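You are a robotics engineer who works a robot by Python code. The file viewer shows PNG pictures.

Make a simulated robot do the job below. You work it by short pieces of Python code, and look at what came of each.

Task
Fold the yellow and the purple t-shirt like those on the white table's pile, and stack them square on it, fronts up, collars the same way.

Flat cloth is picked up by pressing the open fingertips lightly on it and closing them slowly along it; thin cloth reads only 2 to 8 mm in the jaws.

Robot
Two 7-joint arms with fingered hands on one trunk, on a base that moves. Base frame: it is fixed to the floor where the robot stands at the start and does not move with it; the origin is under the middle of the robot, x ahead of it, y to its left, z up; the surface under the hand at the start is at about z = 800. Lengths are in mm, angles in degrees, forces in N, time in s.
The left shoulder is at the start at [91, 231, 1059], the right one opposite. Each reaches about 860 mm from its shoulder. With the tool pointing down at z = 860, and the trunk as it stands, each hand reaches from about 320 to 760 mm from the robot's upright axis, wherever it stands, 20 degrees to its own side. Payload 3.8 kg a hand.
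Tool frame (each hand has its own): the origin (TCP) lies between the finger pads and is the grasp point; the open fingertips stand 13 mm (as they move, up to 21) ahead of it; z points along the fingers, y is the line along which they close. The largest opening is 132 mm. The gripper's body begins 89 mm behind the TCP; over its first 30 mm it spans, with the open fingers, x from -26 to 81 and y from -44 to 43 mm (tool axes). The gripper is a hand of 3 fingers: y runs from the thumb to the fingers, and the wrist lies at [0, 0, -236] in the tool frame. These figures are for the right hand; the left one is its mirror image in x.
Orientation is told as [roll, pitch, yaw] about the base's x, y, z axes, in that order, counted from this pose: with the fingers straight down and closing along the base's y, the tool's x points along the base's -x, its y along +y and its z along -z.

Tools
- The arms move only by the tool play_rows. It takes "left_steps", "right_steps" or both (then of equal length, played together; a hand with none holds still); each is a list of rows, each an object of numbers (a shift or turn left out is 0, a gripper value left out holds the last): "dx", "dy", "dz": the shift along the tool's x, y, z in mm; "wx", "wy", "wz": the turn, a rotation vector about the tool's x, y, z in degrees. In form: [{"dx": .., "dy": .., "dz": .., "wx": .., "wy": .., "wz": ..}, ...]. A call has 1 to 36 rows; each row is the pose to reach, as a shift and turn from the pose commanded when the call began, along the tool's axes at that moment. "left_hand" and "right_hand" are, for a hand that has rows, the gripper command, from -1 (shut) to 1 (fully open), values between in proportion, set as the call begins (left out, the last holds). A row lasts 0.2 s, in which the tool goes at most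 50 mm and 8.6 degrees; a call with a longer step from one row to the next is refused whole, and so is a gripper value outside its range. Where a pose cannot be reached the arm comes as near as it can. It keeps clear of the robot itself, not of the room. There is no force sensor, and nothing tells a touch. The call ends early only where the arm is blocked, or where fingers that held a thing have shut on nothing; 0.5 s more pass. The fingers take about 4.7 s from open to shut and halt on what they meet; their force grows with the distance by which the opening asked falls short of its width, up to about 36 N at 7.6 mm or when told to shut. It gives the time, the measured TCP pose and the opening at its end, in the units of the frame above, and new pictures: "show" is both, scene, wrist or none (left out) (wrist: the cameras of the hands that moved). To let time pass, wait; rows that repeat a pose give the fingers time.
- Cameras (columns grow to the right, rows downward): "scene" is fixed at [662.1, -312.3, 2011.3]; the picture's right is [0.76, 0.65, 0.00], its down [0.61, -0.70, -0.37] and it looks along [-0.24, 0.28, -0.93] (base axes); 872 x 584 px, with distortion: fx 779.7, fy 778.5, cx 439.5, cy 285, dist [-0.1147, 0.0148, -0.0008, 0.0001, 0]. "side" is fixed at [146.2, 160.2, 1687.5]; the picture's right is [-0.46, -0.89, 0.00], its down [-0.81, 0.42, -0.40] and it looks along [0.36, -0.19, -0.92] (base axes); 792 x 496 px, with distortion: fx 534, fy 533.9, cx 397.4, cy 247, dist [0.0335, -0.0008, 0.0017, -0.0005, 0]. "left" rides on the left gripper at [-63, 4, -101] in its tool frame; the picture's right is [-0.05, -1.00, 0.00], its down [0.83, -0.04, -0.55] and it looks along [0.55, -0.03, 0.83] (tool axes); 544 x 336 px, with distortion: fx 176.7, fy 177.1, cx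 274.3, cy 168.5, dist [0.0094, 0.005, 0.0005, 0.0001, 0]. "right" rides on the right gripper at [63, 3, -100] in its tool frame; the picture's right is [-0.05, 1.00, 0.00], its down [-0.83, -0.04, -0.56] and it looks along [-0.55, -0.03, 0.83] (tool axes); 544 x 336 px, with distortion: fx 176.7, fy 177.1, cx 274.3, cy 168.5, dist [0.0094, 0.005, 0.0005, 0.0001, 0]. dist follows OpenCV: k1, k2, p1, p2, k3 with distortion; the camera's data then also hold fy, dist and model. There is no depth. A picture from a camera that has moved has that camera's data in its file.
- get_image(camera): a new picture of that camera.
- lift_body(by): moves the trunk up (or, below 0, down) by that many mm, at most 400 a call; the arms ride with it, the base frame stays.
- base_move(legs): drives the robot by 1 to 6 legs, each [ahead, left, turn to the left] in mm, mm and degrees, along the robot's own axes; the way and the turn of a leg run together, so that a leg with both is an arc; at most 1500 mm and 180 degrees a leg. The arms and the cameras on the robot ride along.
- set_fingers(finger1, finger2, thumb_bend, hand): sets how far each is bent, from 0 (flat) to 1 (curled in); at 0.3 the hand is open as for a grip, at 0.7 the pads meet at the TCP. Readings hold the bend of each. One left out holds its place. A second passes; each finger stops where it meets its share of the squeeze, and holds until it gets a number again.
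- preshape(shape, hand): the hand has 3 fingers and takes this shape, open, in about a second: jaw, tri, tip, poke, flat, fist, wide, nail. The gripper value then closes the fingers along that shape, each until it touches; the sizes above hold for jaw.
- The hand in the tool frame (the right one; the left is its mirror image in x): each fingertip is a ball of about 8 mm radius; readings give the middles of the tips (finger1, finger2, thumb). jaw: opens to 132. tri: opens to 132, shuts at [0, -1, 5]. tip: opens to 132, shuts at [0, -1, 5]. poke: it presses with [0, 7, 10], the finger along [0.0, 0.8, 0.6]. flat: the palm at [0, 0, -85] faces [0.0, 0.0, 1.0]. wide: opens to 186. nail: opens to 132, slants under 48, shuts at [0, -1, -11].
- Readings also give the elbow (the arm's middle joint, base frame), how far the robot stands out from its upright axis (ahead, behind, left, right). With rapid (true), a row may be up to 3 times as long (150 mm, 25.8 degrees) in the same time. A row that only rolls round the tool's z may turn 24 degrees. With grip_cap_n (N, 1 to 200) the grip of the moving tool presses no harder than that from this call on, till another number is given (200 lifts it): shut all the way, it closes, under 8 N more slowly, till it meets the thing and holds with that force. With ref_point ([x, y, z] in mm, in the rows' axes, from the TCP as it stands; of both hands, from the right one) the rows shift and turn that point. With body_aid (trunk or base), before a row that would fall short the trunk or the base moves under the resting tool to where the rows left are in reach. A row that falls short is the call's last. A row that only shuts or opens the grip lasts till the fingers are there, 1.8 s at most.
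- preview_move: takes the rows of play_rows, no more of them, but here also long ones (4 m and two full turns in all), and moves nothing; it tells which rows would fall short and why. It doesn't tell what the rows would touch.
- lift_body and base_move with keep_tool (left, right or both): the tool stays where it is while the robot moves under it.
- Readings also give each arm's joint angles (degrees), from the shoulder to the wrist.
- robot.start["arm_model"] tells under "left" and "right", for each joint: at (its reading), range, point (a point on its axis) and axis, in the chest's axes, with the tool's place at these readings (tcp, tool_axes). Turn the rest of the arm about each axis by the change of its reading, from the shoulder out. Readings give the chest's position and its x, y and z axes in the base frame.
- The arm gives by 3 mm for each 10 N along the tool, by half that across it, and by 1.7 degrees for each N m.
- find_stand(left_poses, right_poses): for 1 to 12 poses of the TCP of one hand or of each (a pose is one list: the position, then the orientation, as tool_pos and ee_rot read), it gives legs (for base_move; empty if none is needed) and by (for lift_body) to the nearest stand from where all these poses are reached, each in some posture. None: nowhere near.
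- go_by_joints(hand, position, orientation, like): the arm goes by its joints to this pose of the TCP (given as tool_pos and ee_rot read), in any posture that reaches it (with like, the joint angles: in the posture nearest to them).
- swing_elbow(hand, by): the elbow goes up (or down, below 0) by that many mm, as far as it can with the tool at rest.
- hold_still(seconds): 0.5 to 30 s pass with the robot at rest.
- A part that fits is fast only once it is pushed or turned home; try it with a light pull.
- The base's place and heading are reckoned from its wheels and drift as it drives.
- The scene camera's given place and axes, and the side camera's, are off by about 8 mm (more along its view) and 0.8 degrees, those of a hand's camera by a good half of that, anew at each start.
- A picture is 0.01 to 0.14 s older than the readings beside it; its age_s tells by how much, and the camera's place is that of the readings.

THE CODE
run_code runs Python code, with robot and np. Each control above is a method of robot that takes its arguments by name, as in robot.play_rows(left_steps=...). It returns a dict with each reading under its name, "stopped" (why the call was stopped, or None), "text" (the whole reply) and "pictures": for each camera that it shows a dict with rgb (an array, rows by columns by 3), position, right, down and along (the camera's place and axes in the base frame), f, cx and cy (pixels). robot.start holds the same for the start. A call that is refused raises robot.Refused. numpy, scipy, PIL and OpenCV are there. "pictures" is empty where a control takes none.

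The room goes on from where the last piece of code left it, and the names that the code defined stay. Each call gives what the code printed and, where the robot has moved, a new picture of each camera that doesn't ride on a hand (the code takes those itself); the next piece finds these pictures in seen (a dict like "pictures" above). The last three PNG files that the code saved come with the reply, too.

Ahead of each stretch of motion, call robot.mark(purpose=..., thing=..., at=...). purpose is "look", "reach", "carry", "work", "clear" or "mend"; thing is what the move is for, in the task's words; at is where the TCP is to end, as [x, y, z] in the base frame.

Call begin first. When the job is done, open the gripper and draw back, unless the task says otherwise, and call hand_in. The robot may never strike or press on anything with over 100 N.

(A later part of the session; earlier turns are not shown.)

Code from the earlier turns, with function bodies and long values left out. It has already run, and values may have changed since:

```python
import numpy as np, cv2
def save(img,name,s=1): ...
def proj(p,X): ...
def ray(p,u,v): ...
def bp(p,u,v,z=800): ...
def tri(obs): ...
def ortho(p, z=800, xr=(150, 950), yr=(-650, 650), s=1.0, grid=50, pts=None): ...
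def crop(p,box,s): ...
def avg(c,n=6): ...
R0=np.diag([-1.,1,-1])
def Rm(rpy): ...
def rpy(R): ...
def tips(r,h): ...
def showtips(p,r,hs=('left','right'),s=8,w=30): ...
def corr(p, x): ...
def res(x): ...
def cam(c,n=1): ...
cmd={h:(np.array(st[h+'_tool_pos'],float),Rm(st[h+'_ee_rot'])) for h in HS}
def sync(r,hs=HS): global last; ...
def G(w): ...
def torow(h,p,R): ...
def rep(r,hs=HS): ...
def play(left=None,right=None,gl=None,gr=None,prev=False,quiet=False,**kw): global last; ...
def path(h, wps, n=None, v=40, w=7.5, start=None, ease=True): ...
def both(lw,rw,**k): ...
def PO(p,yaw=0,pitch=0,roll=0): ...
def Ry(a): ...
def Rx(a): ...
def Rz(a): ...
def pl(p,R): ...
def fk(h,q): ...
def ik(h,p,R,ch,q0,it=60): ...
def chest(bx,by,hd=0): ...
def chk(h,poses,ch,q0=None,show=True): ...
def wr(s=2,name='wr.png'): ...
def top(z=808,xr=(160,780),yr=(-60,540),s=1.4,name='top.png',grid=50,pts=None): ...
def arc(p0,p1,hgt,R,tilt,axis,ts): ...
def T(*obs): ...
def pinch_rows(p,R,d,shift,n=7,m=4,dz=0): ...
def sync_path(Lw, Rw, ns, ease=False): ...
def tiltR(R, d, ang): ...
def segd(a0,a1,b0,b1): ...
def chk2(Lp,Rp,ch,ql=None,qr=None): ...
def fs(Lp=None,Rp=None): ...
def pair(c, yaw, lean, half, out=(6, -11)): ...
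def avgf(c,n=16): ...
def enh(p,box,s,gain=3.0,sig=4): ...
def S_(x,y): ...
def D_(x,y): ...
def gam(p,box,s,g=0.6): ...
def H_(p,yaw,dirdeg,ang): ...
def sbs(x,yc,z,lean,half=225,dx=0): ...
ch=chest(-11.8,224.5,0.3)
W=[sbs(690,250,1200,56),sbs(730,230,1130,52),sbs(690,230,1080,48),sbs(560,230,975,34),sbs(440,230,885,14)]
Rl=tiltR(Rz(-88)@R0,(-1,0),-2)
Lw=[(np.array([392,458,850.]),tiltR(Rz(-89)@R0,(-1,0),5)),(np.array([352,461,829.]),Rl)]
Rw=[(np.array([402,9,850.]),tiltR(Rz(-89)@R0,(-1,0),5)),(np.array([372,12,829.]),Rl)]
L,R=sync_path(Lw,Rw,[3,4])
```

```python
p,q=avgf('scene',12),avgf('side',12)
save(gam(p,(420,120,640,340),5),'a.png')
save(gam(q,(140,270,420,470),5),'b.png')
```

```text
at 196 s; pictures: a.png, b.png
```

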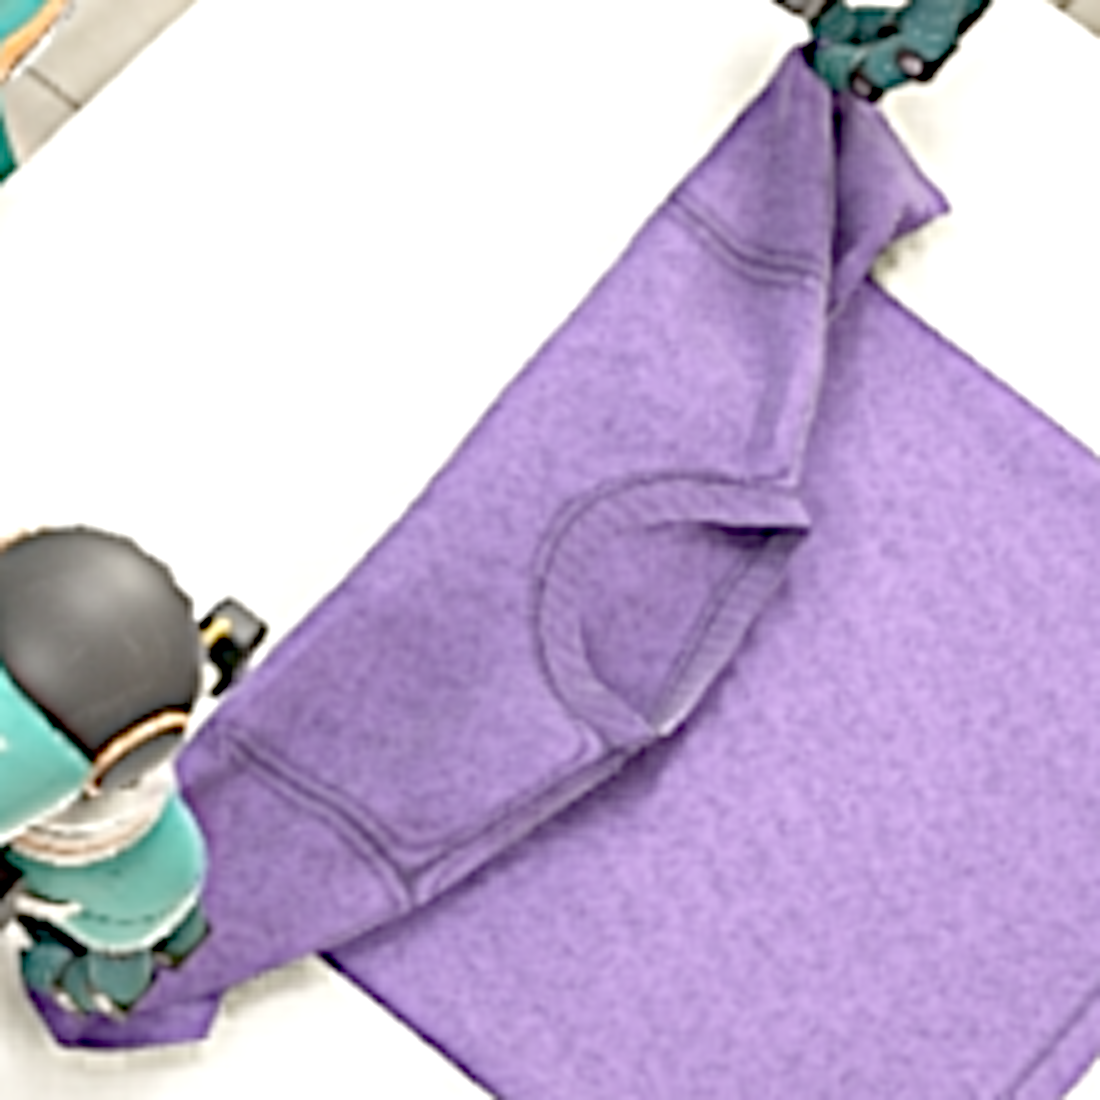

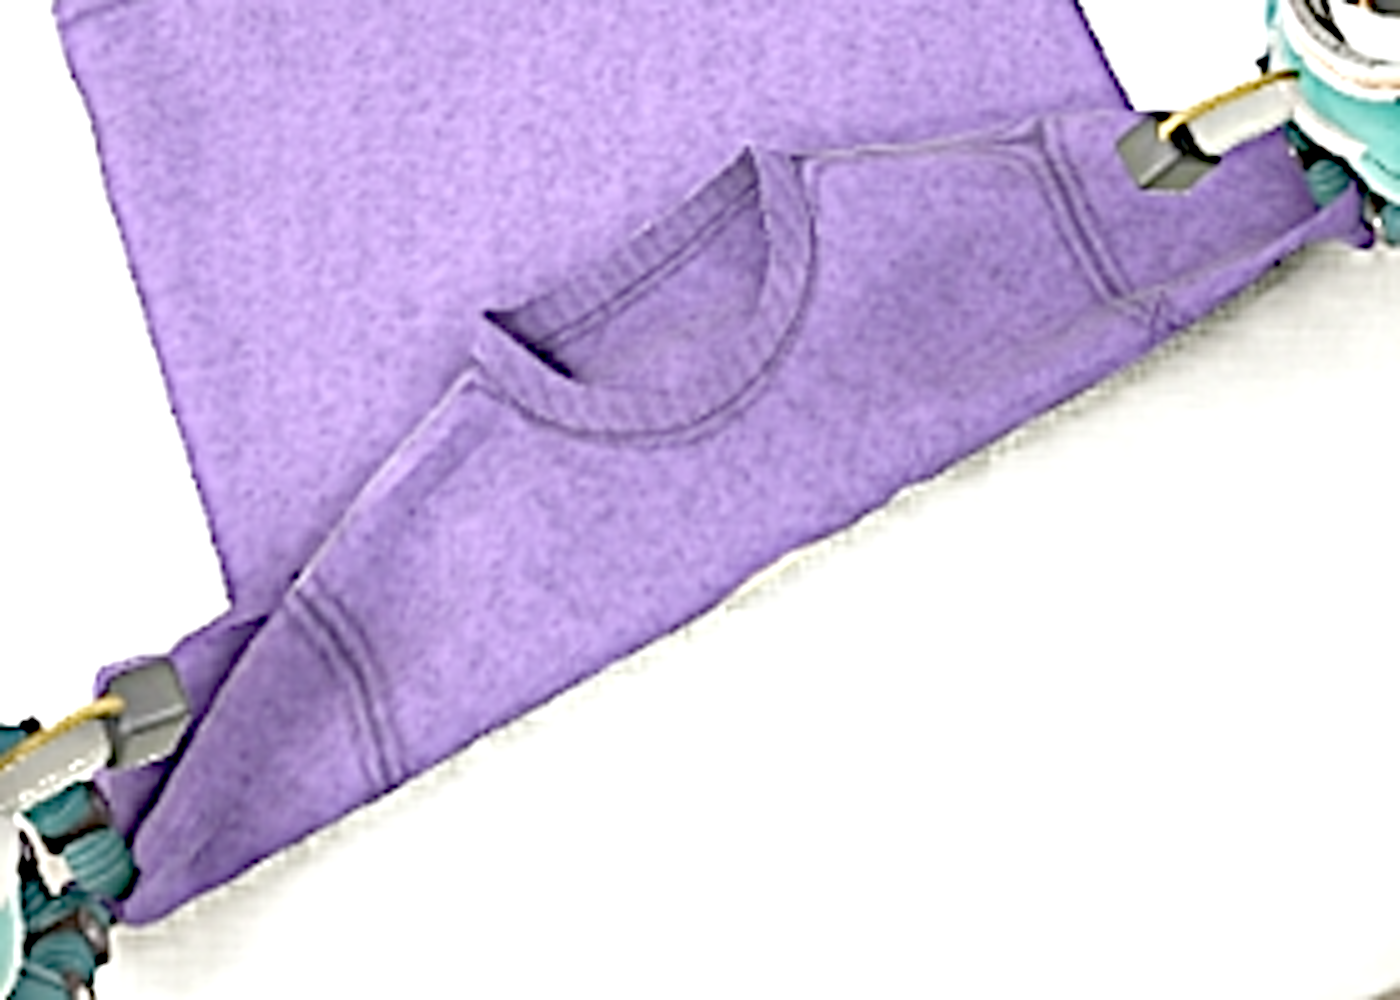

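```python
def A(u,v): return (p,420+u/5,120+v/5)
def B(u,v): return (q,140+u/5,270+v/5)
for nm,a_,b_ in (('collarL',(810,527),(485,312)),('collarR',(660,733),(750,148)),('neckL',(795,485),(472,370)),('neckR',(625,745),(803,160)),('shL',(825,278),(298,588)),('shR',(415,890),(1035,135)),('frontneck',(560,520),(690,438)),('seamL_fold',(672,203),(390,790))):
    print(nm,T(A(*a_),B(*b_)))
print('hem',T((p,695.5,257),(q,151,269)),T((p,585.5,390),(q,318,198)))
```

```text
collarL (array([474.1, 275. , 833.2]), array([0.4, 0.4]))
collarR (array([482. , 178.1, 841.2]), array([0.7, 0.7]))
neckL (array([459.9, 286.3, 829. ]), array([0.7, 0.7]))
neckR (array([473.6, 166.6, 836.8]), array([3.5, 3.5]))
shL (array([420.4, 357.2, 830.8]), array([0.8, 0.8]))
shR (array([450.5,  91.6, 816.4]), array([0.4, 0.4]))
frontneck (array([406.8, 231. , 820.6]), array([3.1, 3.1]))
seamL_fold (array([356. , 357.8, 809.9]), array([1.1, 1.1]))
hem (array([656.2, 365.9, 812.2]), array([1.3, 1.3])) (array([648.3,  54.7, 816.1]), array([0.1, 0.1]))
at 196 s; pictures: none, as the robot has not moved
```

```python
RL=Rz(-66)@Rx(-18)@Ry(3)@R0; RR=Rz(-104)@Rx(-18)@Ry(-3)@R0
print(RL[:,1],RL[:,2],RR[:,1],RR[:,2])
pl0,pr0=cmd['left'],cmd['right']
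Lw=[(pl0[0]+[0,0,3],pl0[1]),(pl0[0]+[2,4,38],pl0[1]),(np.array([400,395,890.]),Rz(-76)@Rx(-11)@Ry(2)@R0),(np.array([448,326,880.]),RL)]
Rw=[(pr0[0]+[0,0,3],pr0[1]),(pr0[0]+[2,-4,38],pr0[1]),(np.array([420,60,890.]),Rz(-97)@Rx(-11)@Ry(-2)@R0),(np.array([470,116,880.]),RR)]
chk2(Lw,Rw,ch)
endp=[(np.array([264,318,830.]),Rz(-85)@Rx(-14)@R0)],[(np.array([262,110,830.]),Rz(-95)@Rx(-14)@R0)]
chk2(*endp,ch)
L,R=sync_path(Lw,Rw,[4,3,3,4])
robot.mark(purpose='reach',thing='purple t-shirt, folded-over shoulders',at=[448,326,880])
r=play(left=L,right=R,gl=32,gr=32)
p,q=top(z=815,xr=(200,780),yr=(-60,540),s=1.3)
a,b=wr()
```

```text
[ 0.9  0.4 -0.3] [-0.3 -0.1 -0.9] [ 0.9 -0.2 -0.3] [-0.3  0.  -0.9]
   [352. 461. 832.] [372.  12. 832.] e 0 0 d 449 [ 115.   91.  -81.  138.  -80.   81. -106.] [119.  86. -84. 135. 100. -80.  72.]
   [354. 465. 867.] [374.   8. 867.] e 0 0 d 457 [ 119.   93.  -79.  137.  -74.   85. -108.] [123.  88. -82. 133. 106. -84.  70.]
   [400. 395. 890.] [420.  60. 890.] e 0 0 d 336 [123.  74. -79. 117. -65.  91. -96.] [126.  72. -83. 113. 115. -91.  75.]
   [448. 326. 880.] [470. 116. 880.] e 0 0 d 220 [123.  59. -81.  98. -61.  91. -91.] [125.  57. -84.  92. 119. -94.  75.]
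   [264. 318. 830.] [262. 110. 830.] e 0 0 d 212 [120.  61. -80. 139. -71.  78. -74.] [121.  67. -83. 142. 109. -76. 104.]
t 199.7 stopped None
  left [448.6, 325.3, 880.5] [-18.0, 3.0, -66.7] w 33.3 err [ 0.6 -0.7  0.5] tips [[-12.1, 24.7, 5.1], [11.7, 24.1, 4.7], [0.0, -25.2, 5.4]] q [123.4, 58.3, -82.2, 96.0, -60.7, 90.7, -92.3]
  right [470.2, 114.5, 879.6] [-18.2, -2.9, -103.2] w 32.5 err [ 0.2 -1.5 -0.4] tips [[11.9, 23.9, 5.8], [-12.5, 24.4, 5.1], [0.4, -25.3, 4.0]] q [124.1, 56.5, -84.0, 89.7, 118.6, -94.6, 73.7]
at 200 s; pictures: scene, side, top.png, wr.png
```

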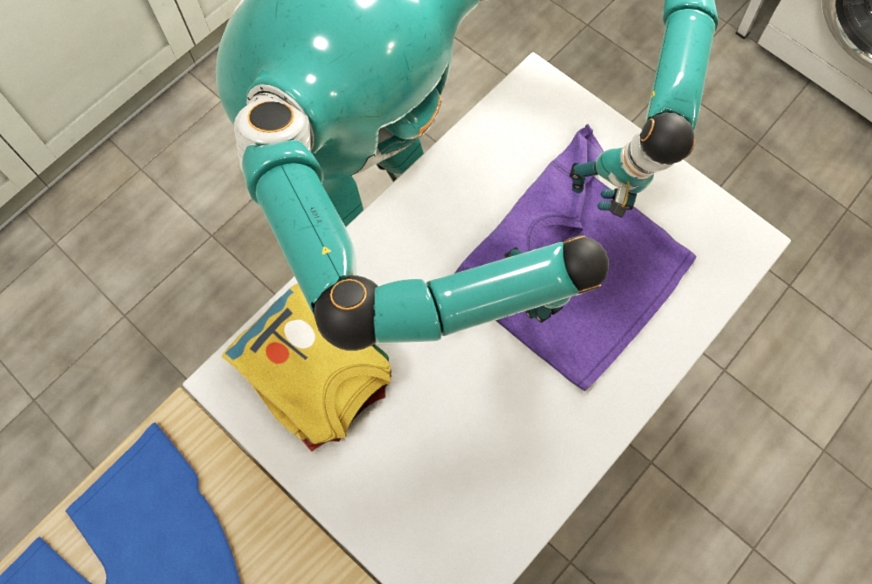

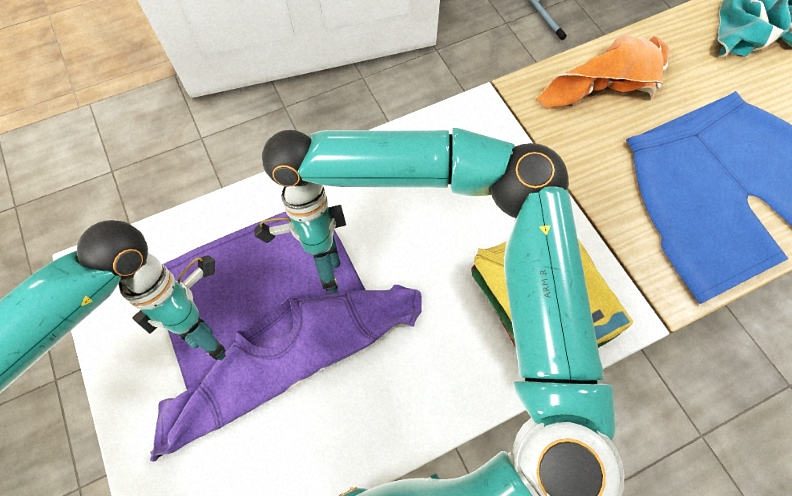

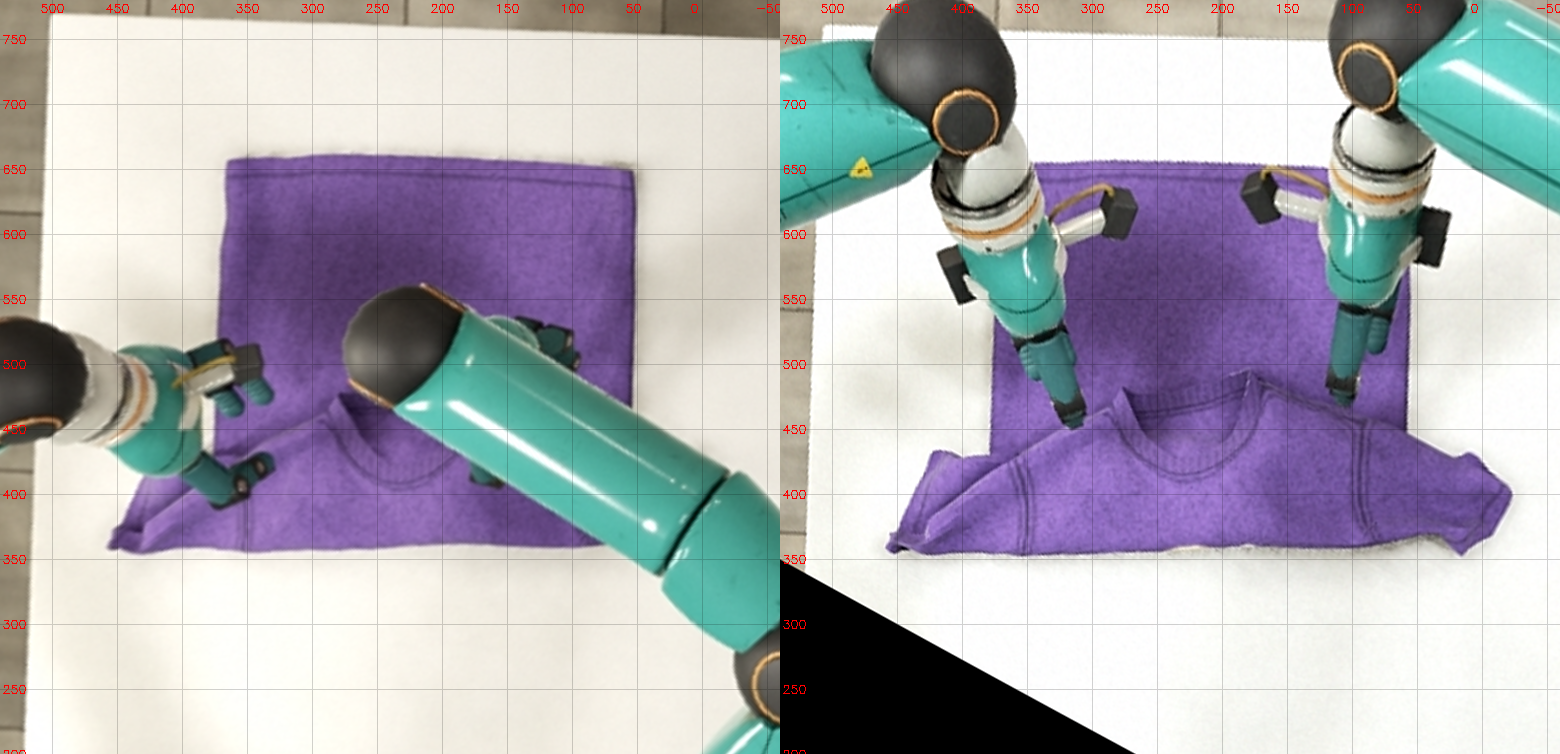

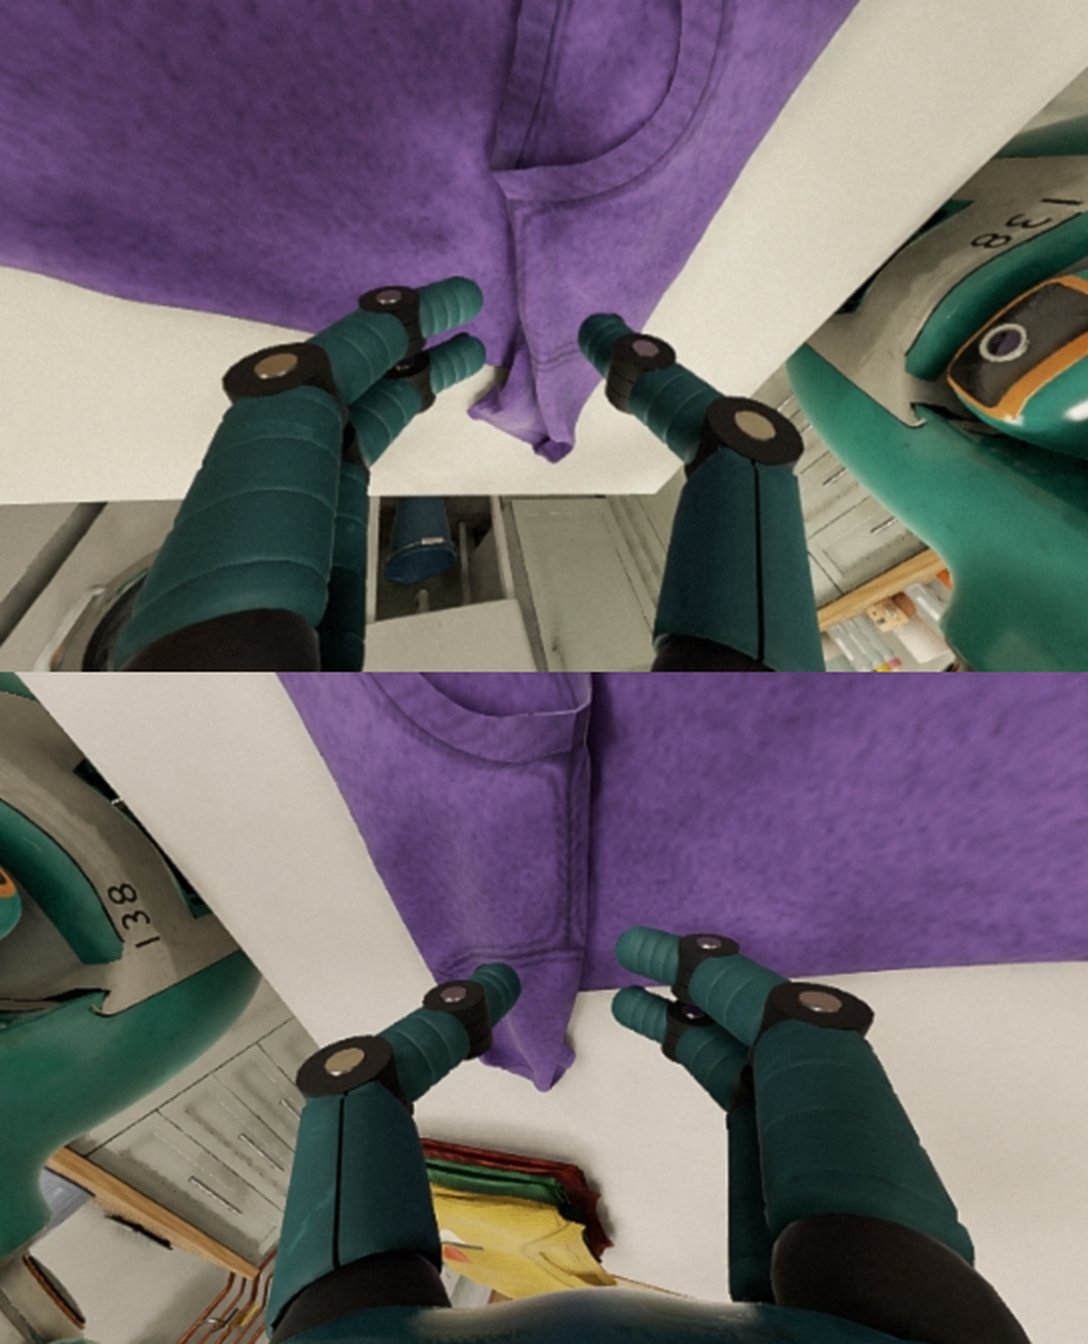

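```python
a,b=avgf('left',10),avgf('right',10); q=avgf('side',10)
def G_(c):
    c=dict(c); c['rgb']=np.clip(255*(c['f32']/255)**0.6*1.1,0,255).astype(np.uint8); return c
save(np.vstack([np.hstack([ortho(G_(a),826,(380,500),(250,400),5,10),ortho(G_(b),824,(390,510),(50,200),5,10)]),np.hstack([ortho(G_(q),826,(380,500),(250,400),5,10),ortho(G_(q),824,(390,510),(50,200),5,10)])]),'a.png')
save(np.hstack([gam(a,(200,50,330,240),5),gam(b,(220,0,350,190),5)]),'b.png')
print('collarL',T((a,246,85),(q,140+485/5,270+312/5)),'collarR',T((b,295,17),(q,290,299.6)))
```

```text
collarL (array([472.2, 280.7, 837.7]), array([6.6, 6.6])) collarR (array([484.7, 183.2, 835.7]), array([5.6, 5.6]))
at 200 s; pictures: a.png, b.png
```

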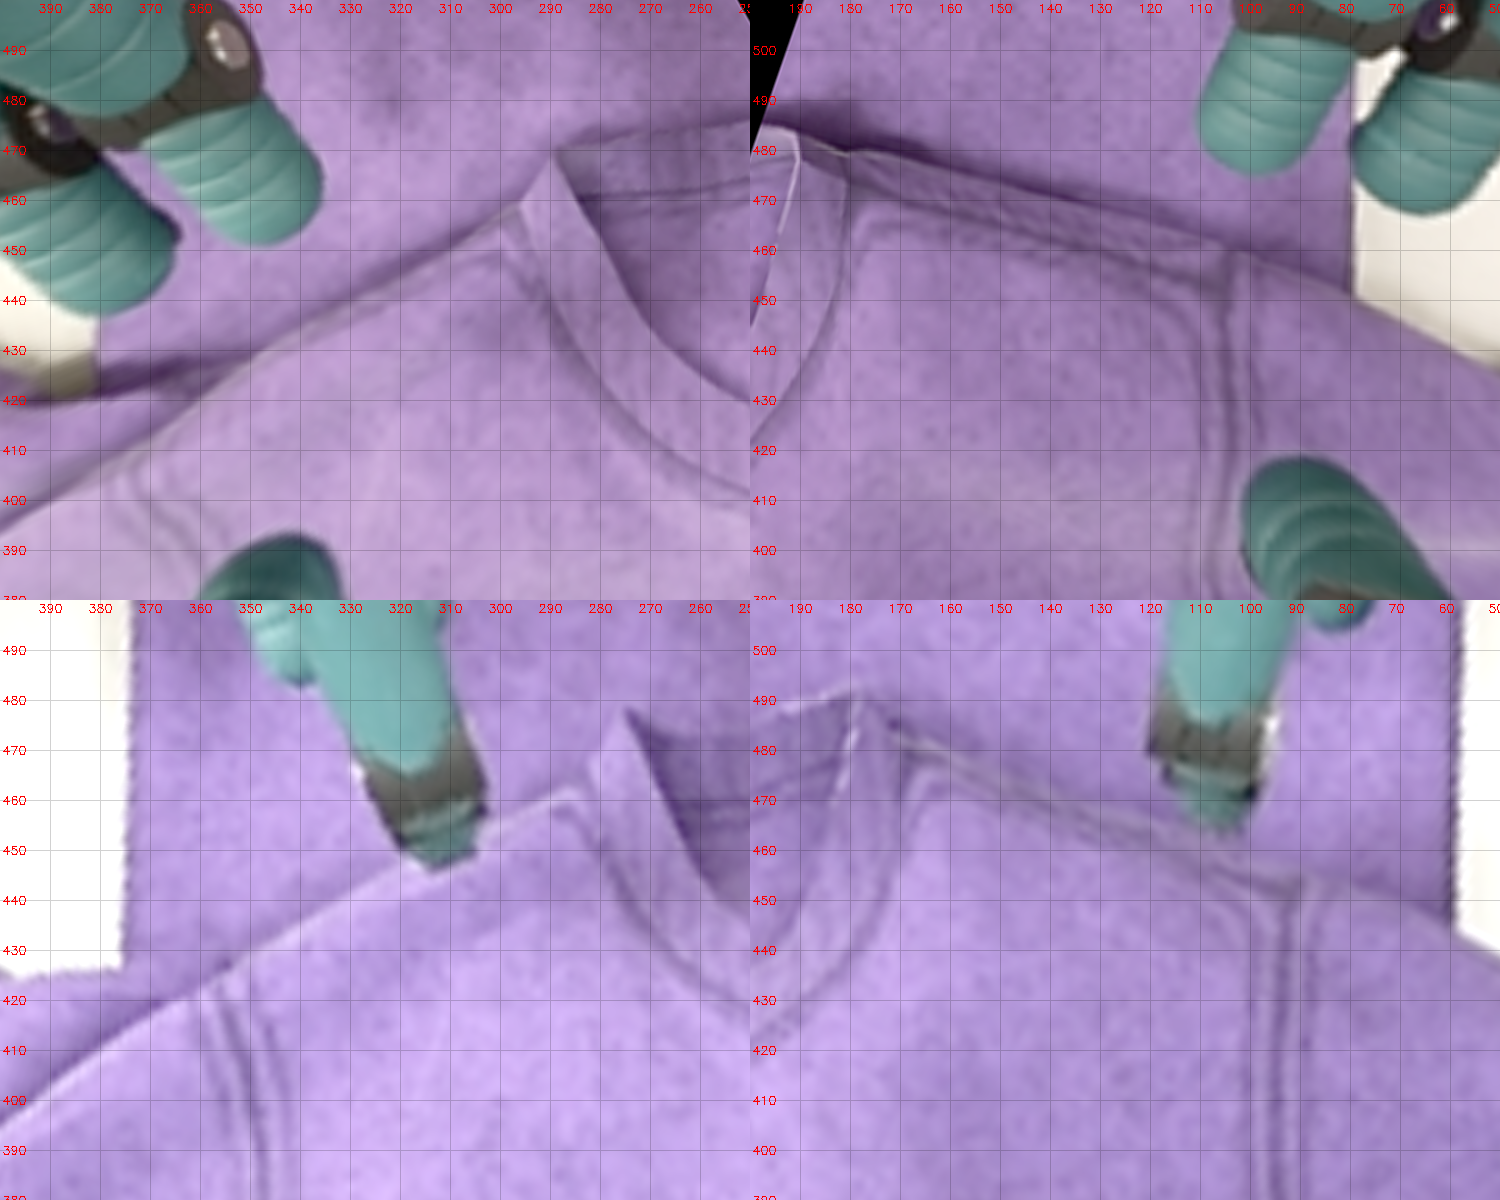

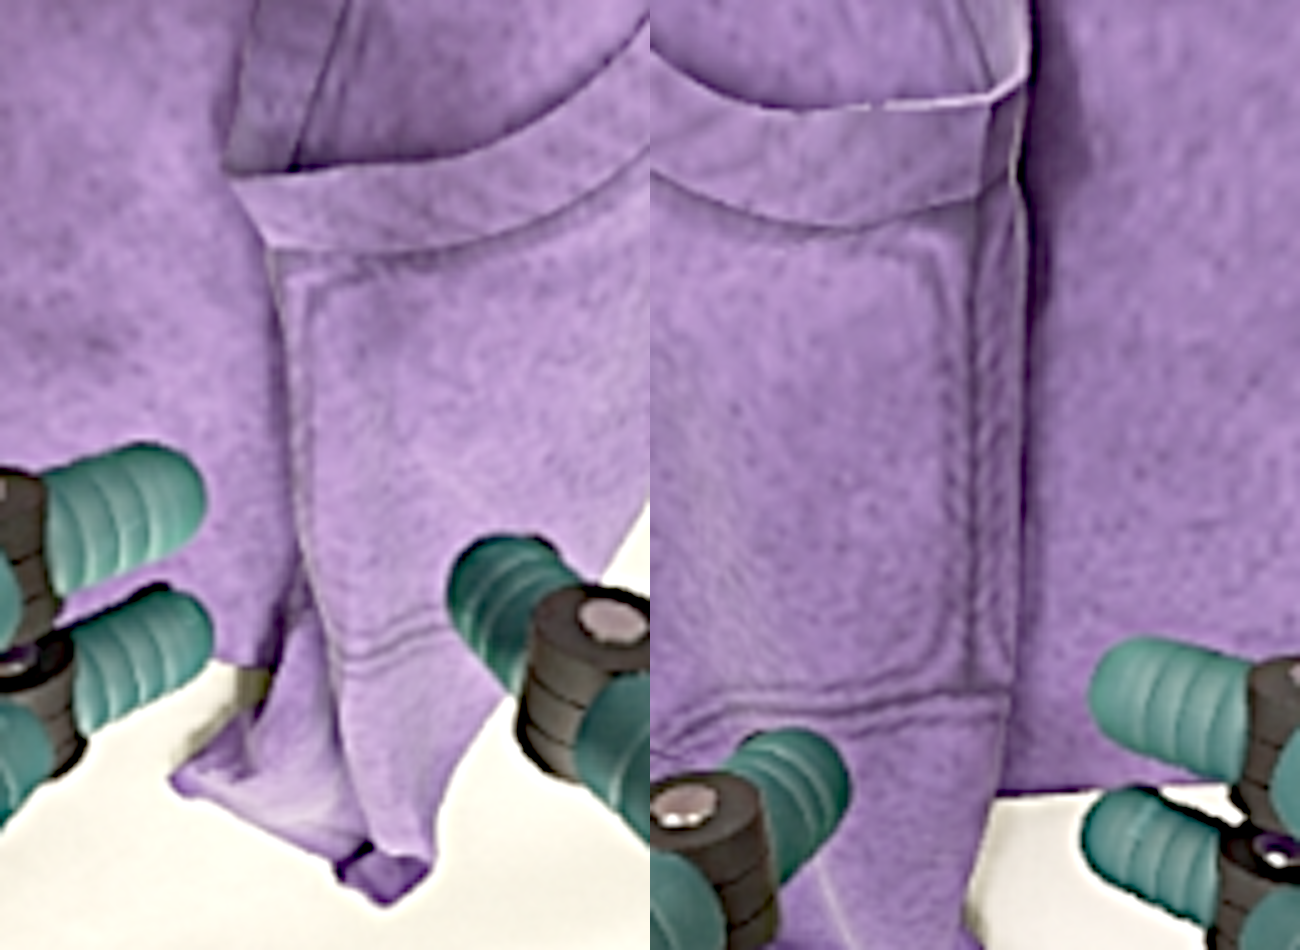

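```python
nL=np.array([RL[0,1],RL[1,1],0]);nL/=np.linalg.norm(nL); nR=np.array([RR[0,1],RR[1,1],0]);nR/=np.linalg.norm(nR)
gL=np.array([446,320,833.])-9*nL; gR=np.array([465,126,832.])-9*nR
robot.mark(purpose='reach',thing='purple t-shirt, shoulder seams',at=list(gL.round()))
L,R=both([(gL,RL)],[(gR,RR)],v=18)
r=play(left=L,right=R)
a1,b1=cam('left'),cam('right')
def scoop(g,R,n,sh,dz,N=8,m=5): return [(g-n*sh*min(1,(i+1)/m)+np.array([0,0,dz*min(1,(i+1)/m)]),R) for i in range(N)]
r=play(left=scoop(gL,RL,nL,5,-5),right=scoop(gR,RR,nR,5,-5),gl=0,gr=0)
a2,b2=cam('left'),cam('right')
bx=(170,60,380,230)
save(np.vstack([np.hstack([gam(a1,bx,3.5),gam(b1,bx,3.5)]),np.hstack([gam(a2,bx,3.5),gam(b2,bx,3.5)])]),'a.png')
```

```text
t 201.0 stopped None
  left [437.8, 315.6, 833.2] [-18.0, 3.0, -66.9] w 33.3 err [ 0.  -0.7  0.2] tips [[-12.1, 24.7, 5.1], [11.7, 24.1, 4.7], [0.0, -25.2, 5.4]] q [120.4, 56.8, -85.3, 99.0, -63.9, 84.7, -90.8]
  right [455.8, 126.7, 831.8] [-18.0, -2.8, -103.1] w 32.5 err [-0.5 -1.5 -0.2] tips [[11.9, 23.9, 5.8], [-12.5, 24.4, 5.1], [0.4, -25.3, 4.0]] q [120.8, 55.2, -86.3, 93.9, 115.6, -88.3, 76.3]
t 203.1 stopped None
  left [433.7, 313.5, 828.4] [-18.0, 3.0, -66.9] w 0.0 err [ 0.5 -0.8  0.4] tips [[-11.8, 3.2, 4.6], [11.8, 3.2, 6.5], [0.0, -9.3, 3.3]] q [120.0, 56.7, -85.4, 99.8, -64.4, 83.9, -90.1]
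  right [452.1, 127.4, 826.7] [-18.0, -2.8, -103.1] w 0.0 err [ 0.7 -2.  -0.3] tips [[11.6, -6.0, 1.3], [-11.7, -5.5, 2.4], [-0.4, 5.3, 0.6]] q [120.3, 55.2, -86.4, 94.8, 115.2, -87.6, 76.9]
at 203 s; pictures: scene, side, a.png
```

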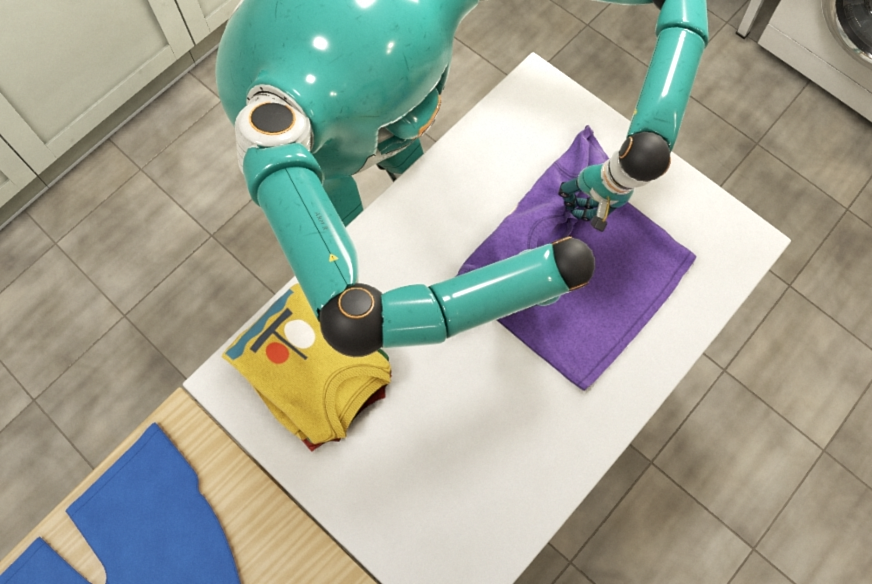

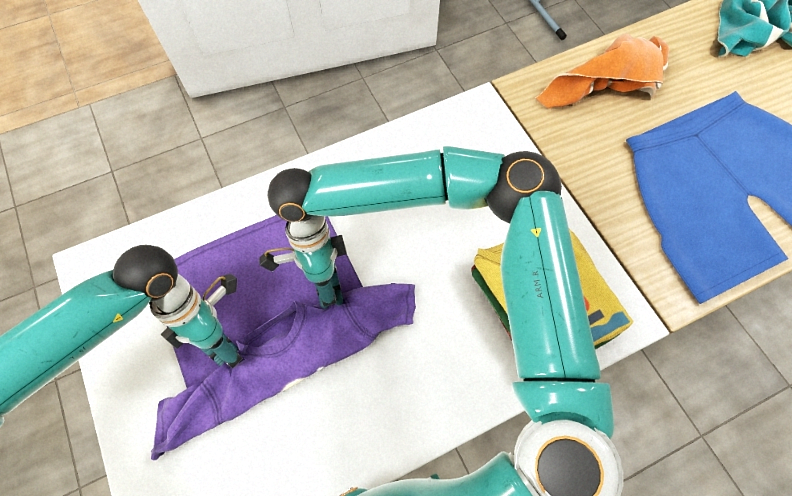

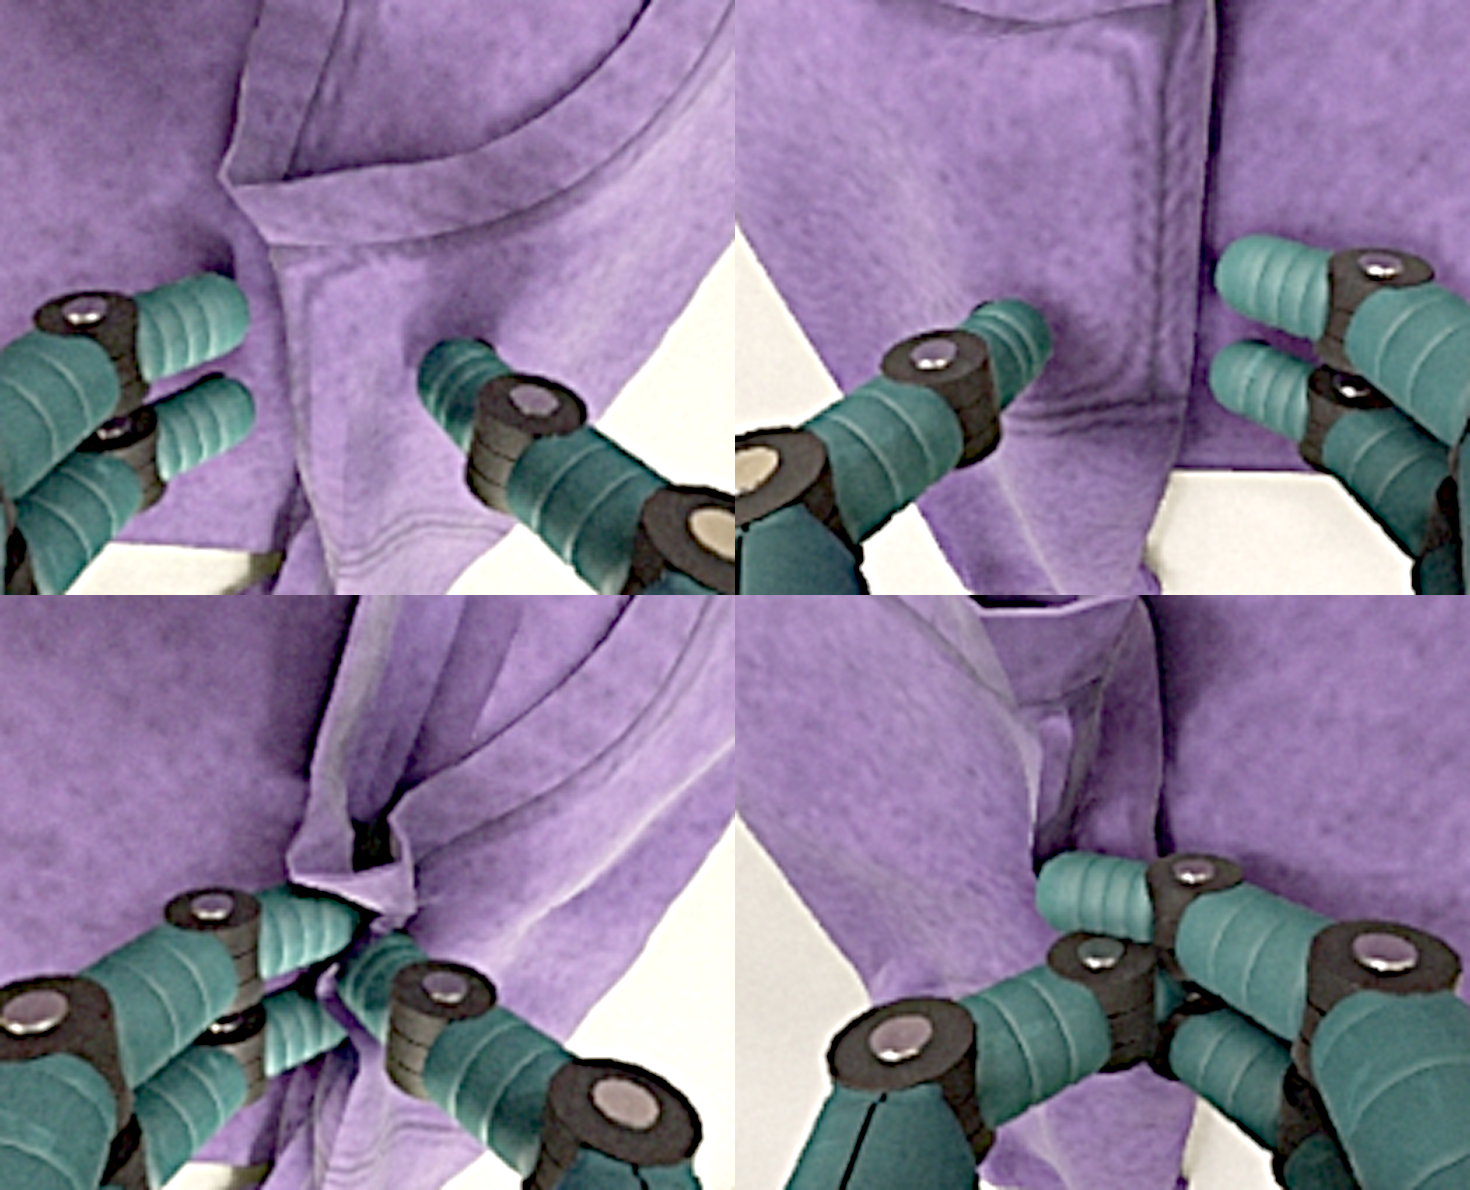

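```python
robot.mark(purpose='mend',thing='purple t-shirt, right shoulder seam (pinch missed)',at=[456,134,855])
p0=cmd['right'][0]
rows=[(p0+np.array([0,0,8.]),RR),(p0+np.array([1,2,17.]),RR),(p0+np.array([2,4,24.]),RR),(np.array([456,134,855.]),RR),(np.array([456,134,855.]),RR)]
r=play(right=rows,gr=32)
b=avgf('right',10); q=avgf('side',10)
save(np.hstack([gam(b,(180,0,380,220),4),gam(q,(270,260,380,370),8)]),'a.png')
save(np.hstack([ortho(G_(b),822,(390,510),(50,200),5,10),ortho(G_(q),822,(390,510),(40,190),5,10)]),'b.png')
```

```text
t 204.9 stopped None
  right [456.2, 132.4, 855.0] [-18.0, -2.8, -103.1] w 31.9 err [ 0.2 -1.6  0. ] tips [[12.5, 24.6, 5.4], [-11.8, 22.7, 4.6], [0.4, -25.1, 4.6]] q [122.6, 54.9, -84.7, 93.1, 117.2, -90.7, 77.1]
at 205 s; pictures: scene, side, a.png, b.png
```

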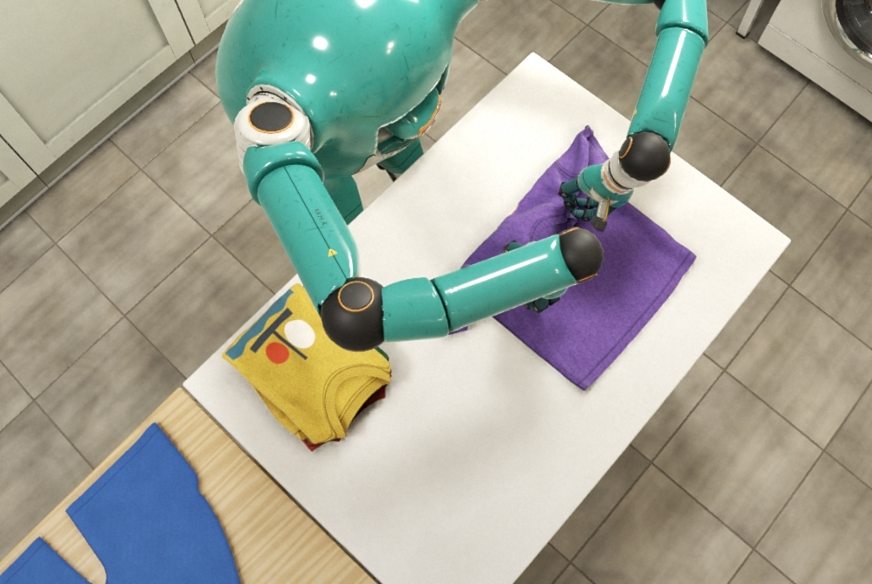

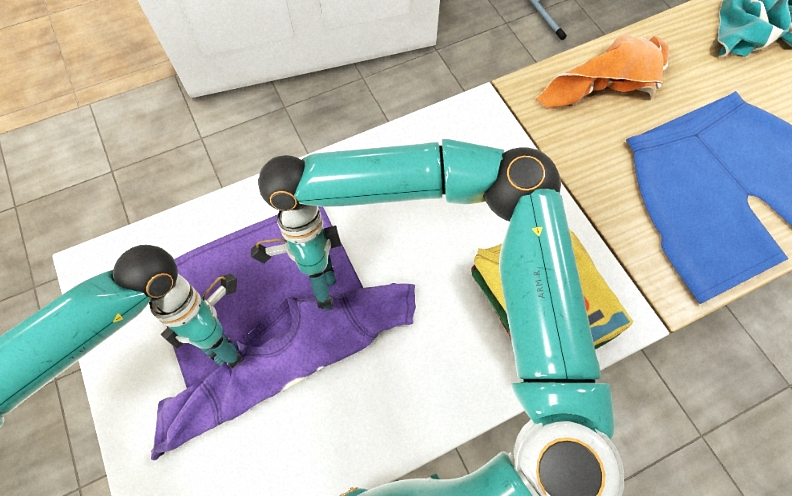

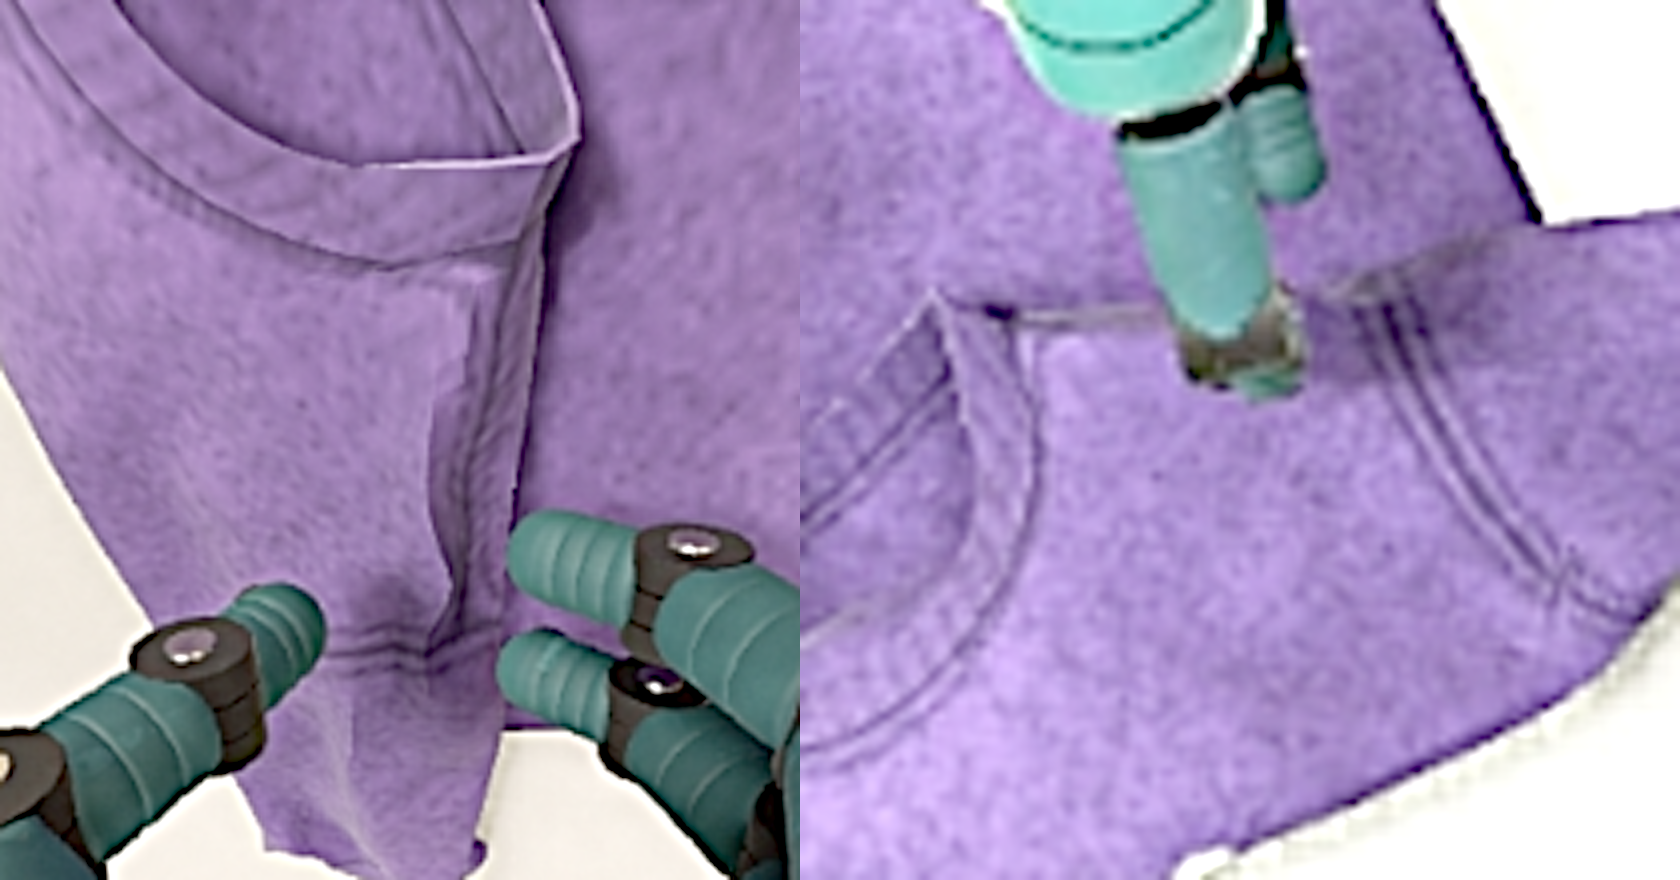

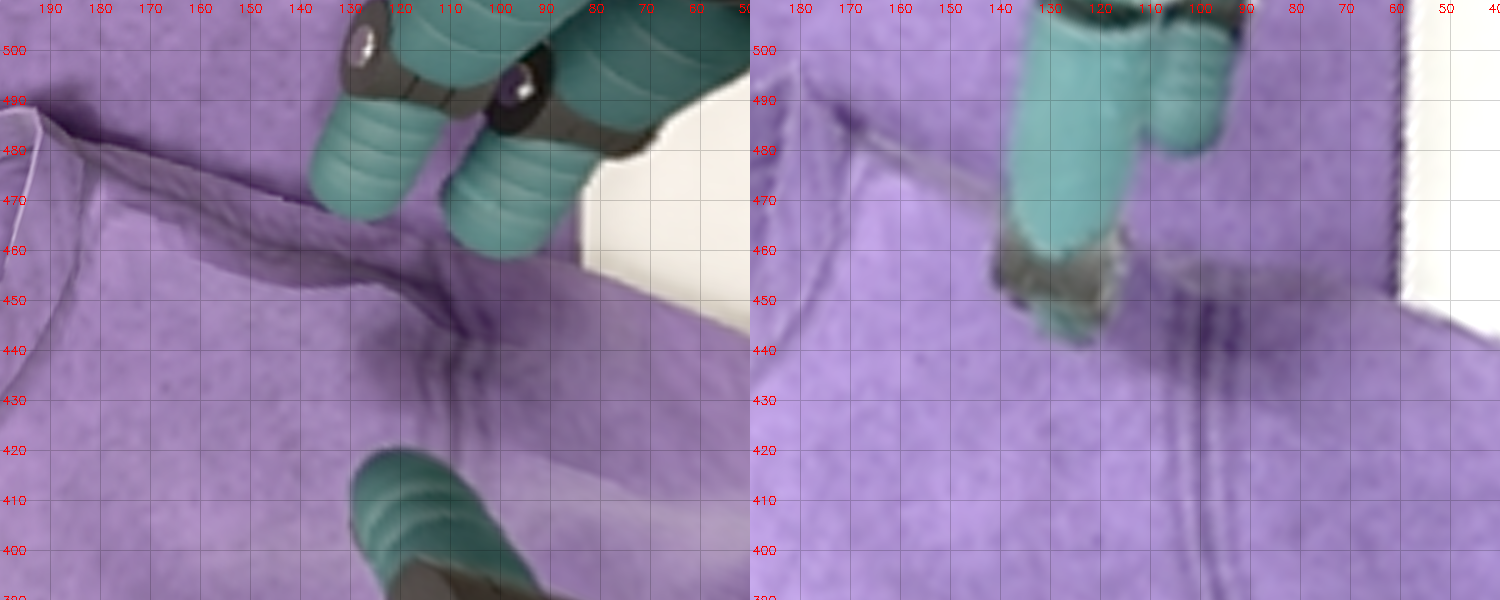

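```python
RR2=Rz(-104)@Rx(-12)@Ry(-3)@R0
gR=np.array([470,142,827.5])-10*nR
robot.mark(purpose='mend',thing='purple t-shirt, right shoulder seam',at=list(gR.round()))
r=play(right=path('right',[(gR,RR2)],v=14))
b1=cam('right')
r=play(right=scoop(gR,RR2,nR,4,-3.5),gr=0)
b2=cam('right')
save(np.hstack([gam(b1,bx,3.5),gam(b2,bx,3.5)]),'a.png')
```

```text
t 206.0 stopped None
  right [460.7, 142.6, 827.7] [-12.1, -3.1, -103.5] w 32.2 err [ 0.4 -1.8  0.2] tips [[12.5, 24.6, 5.4], [-12.0, 24.8, 5.3], [0.4, -25.1, 4.6]] q [121.9, 53.3, -86.3, 96.6, 110.3, -86.0, 81.5]
t 208.1 stopped None
  right [456.7, 144.4, 823.7] [-12.1, -3.1, -103.5] w 0.0 err [ 0.3 -1.  -0.3] tips [[12.2, 3.2, 5.0], [-12.4, 3.7, 6.5], [0.2, -4.3, 4.1]] q [121.5, 53.3, -86.4, 97.5, 110.0, -85.5, 82.3]
at 208 s; pictures: scene, side, a.png
```

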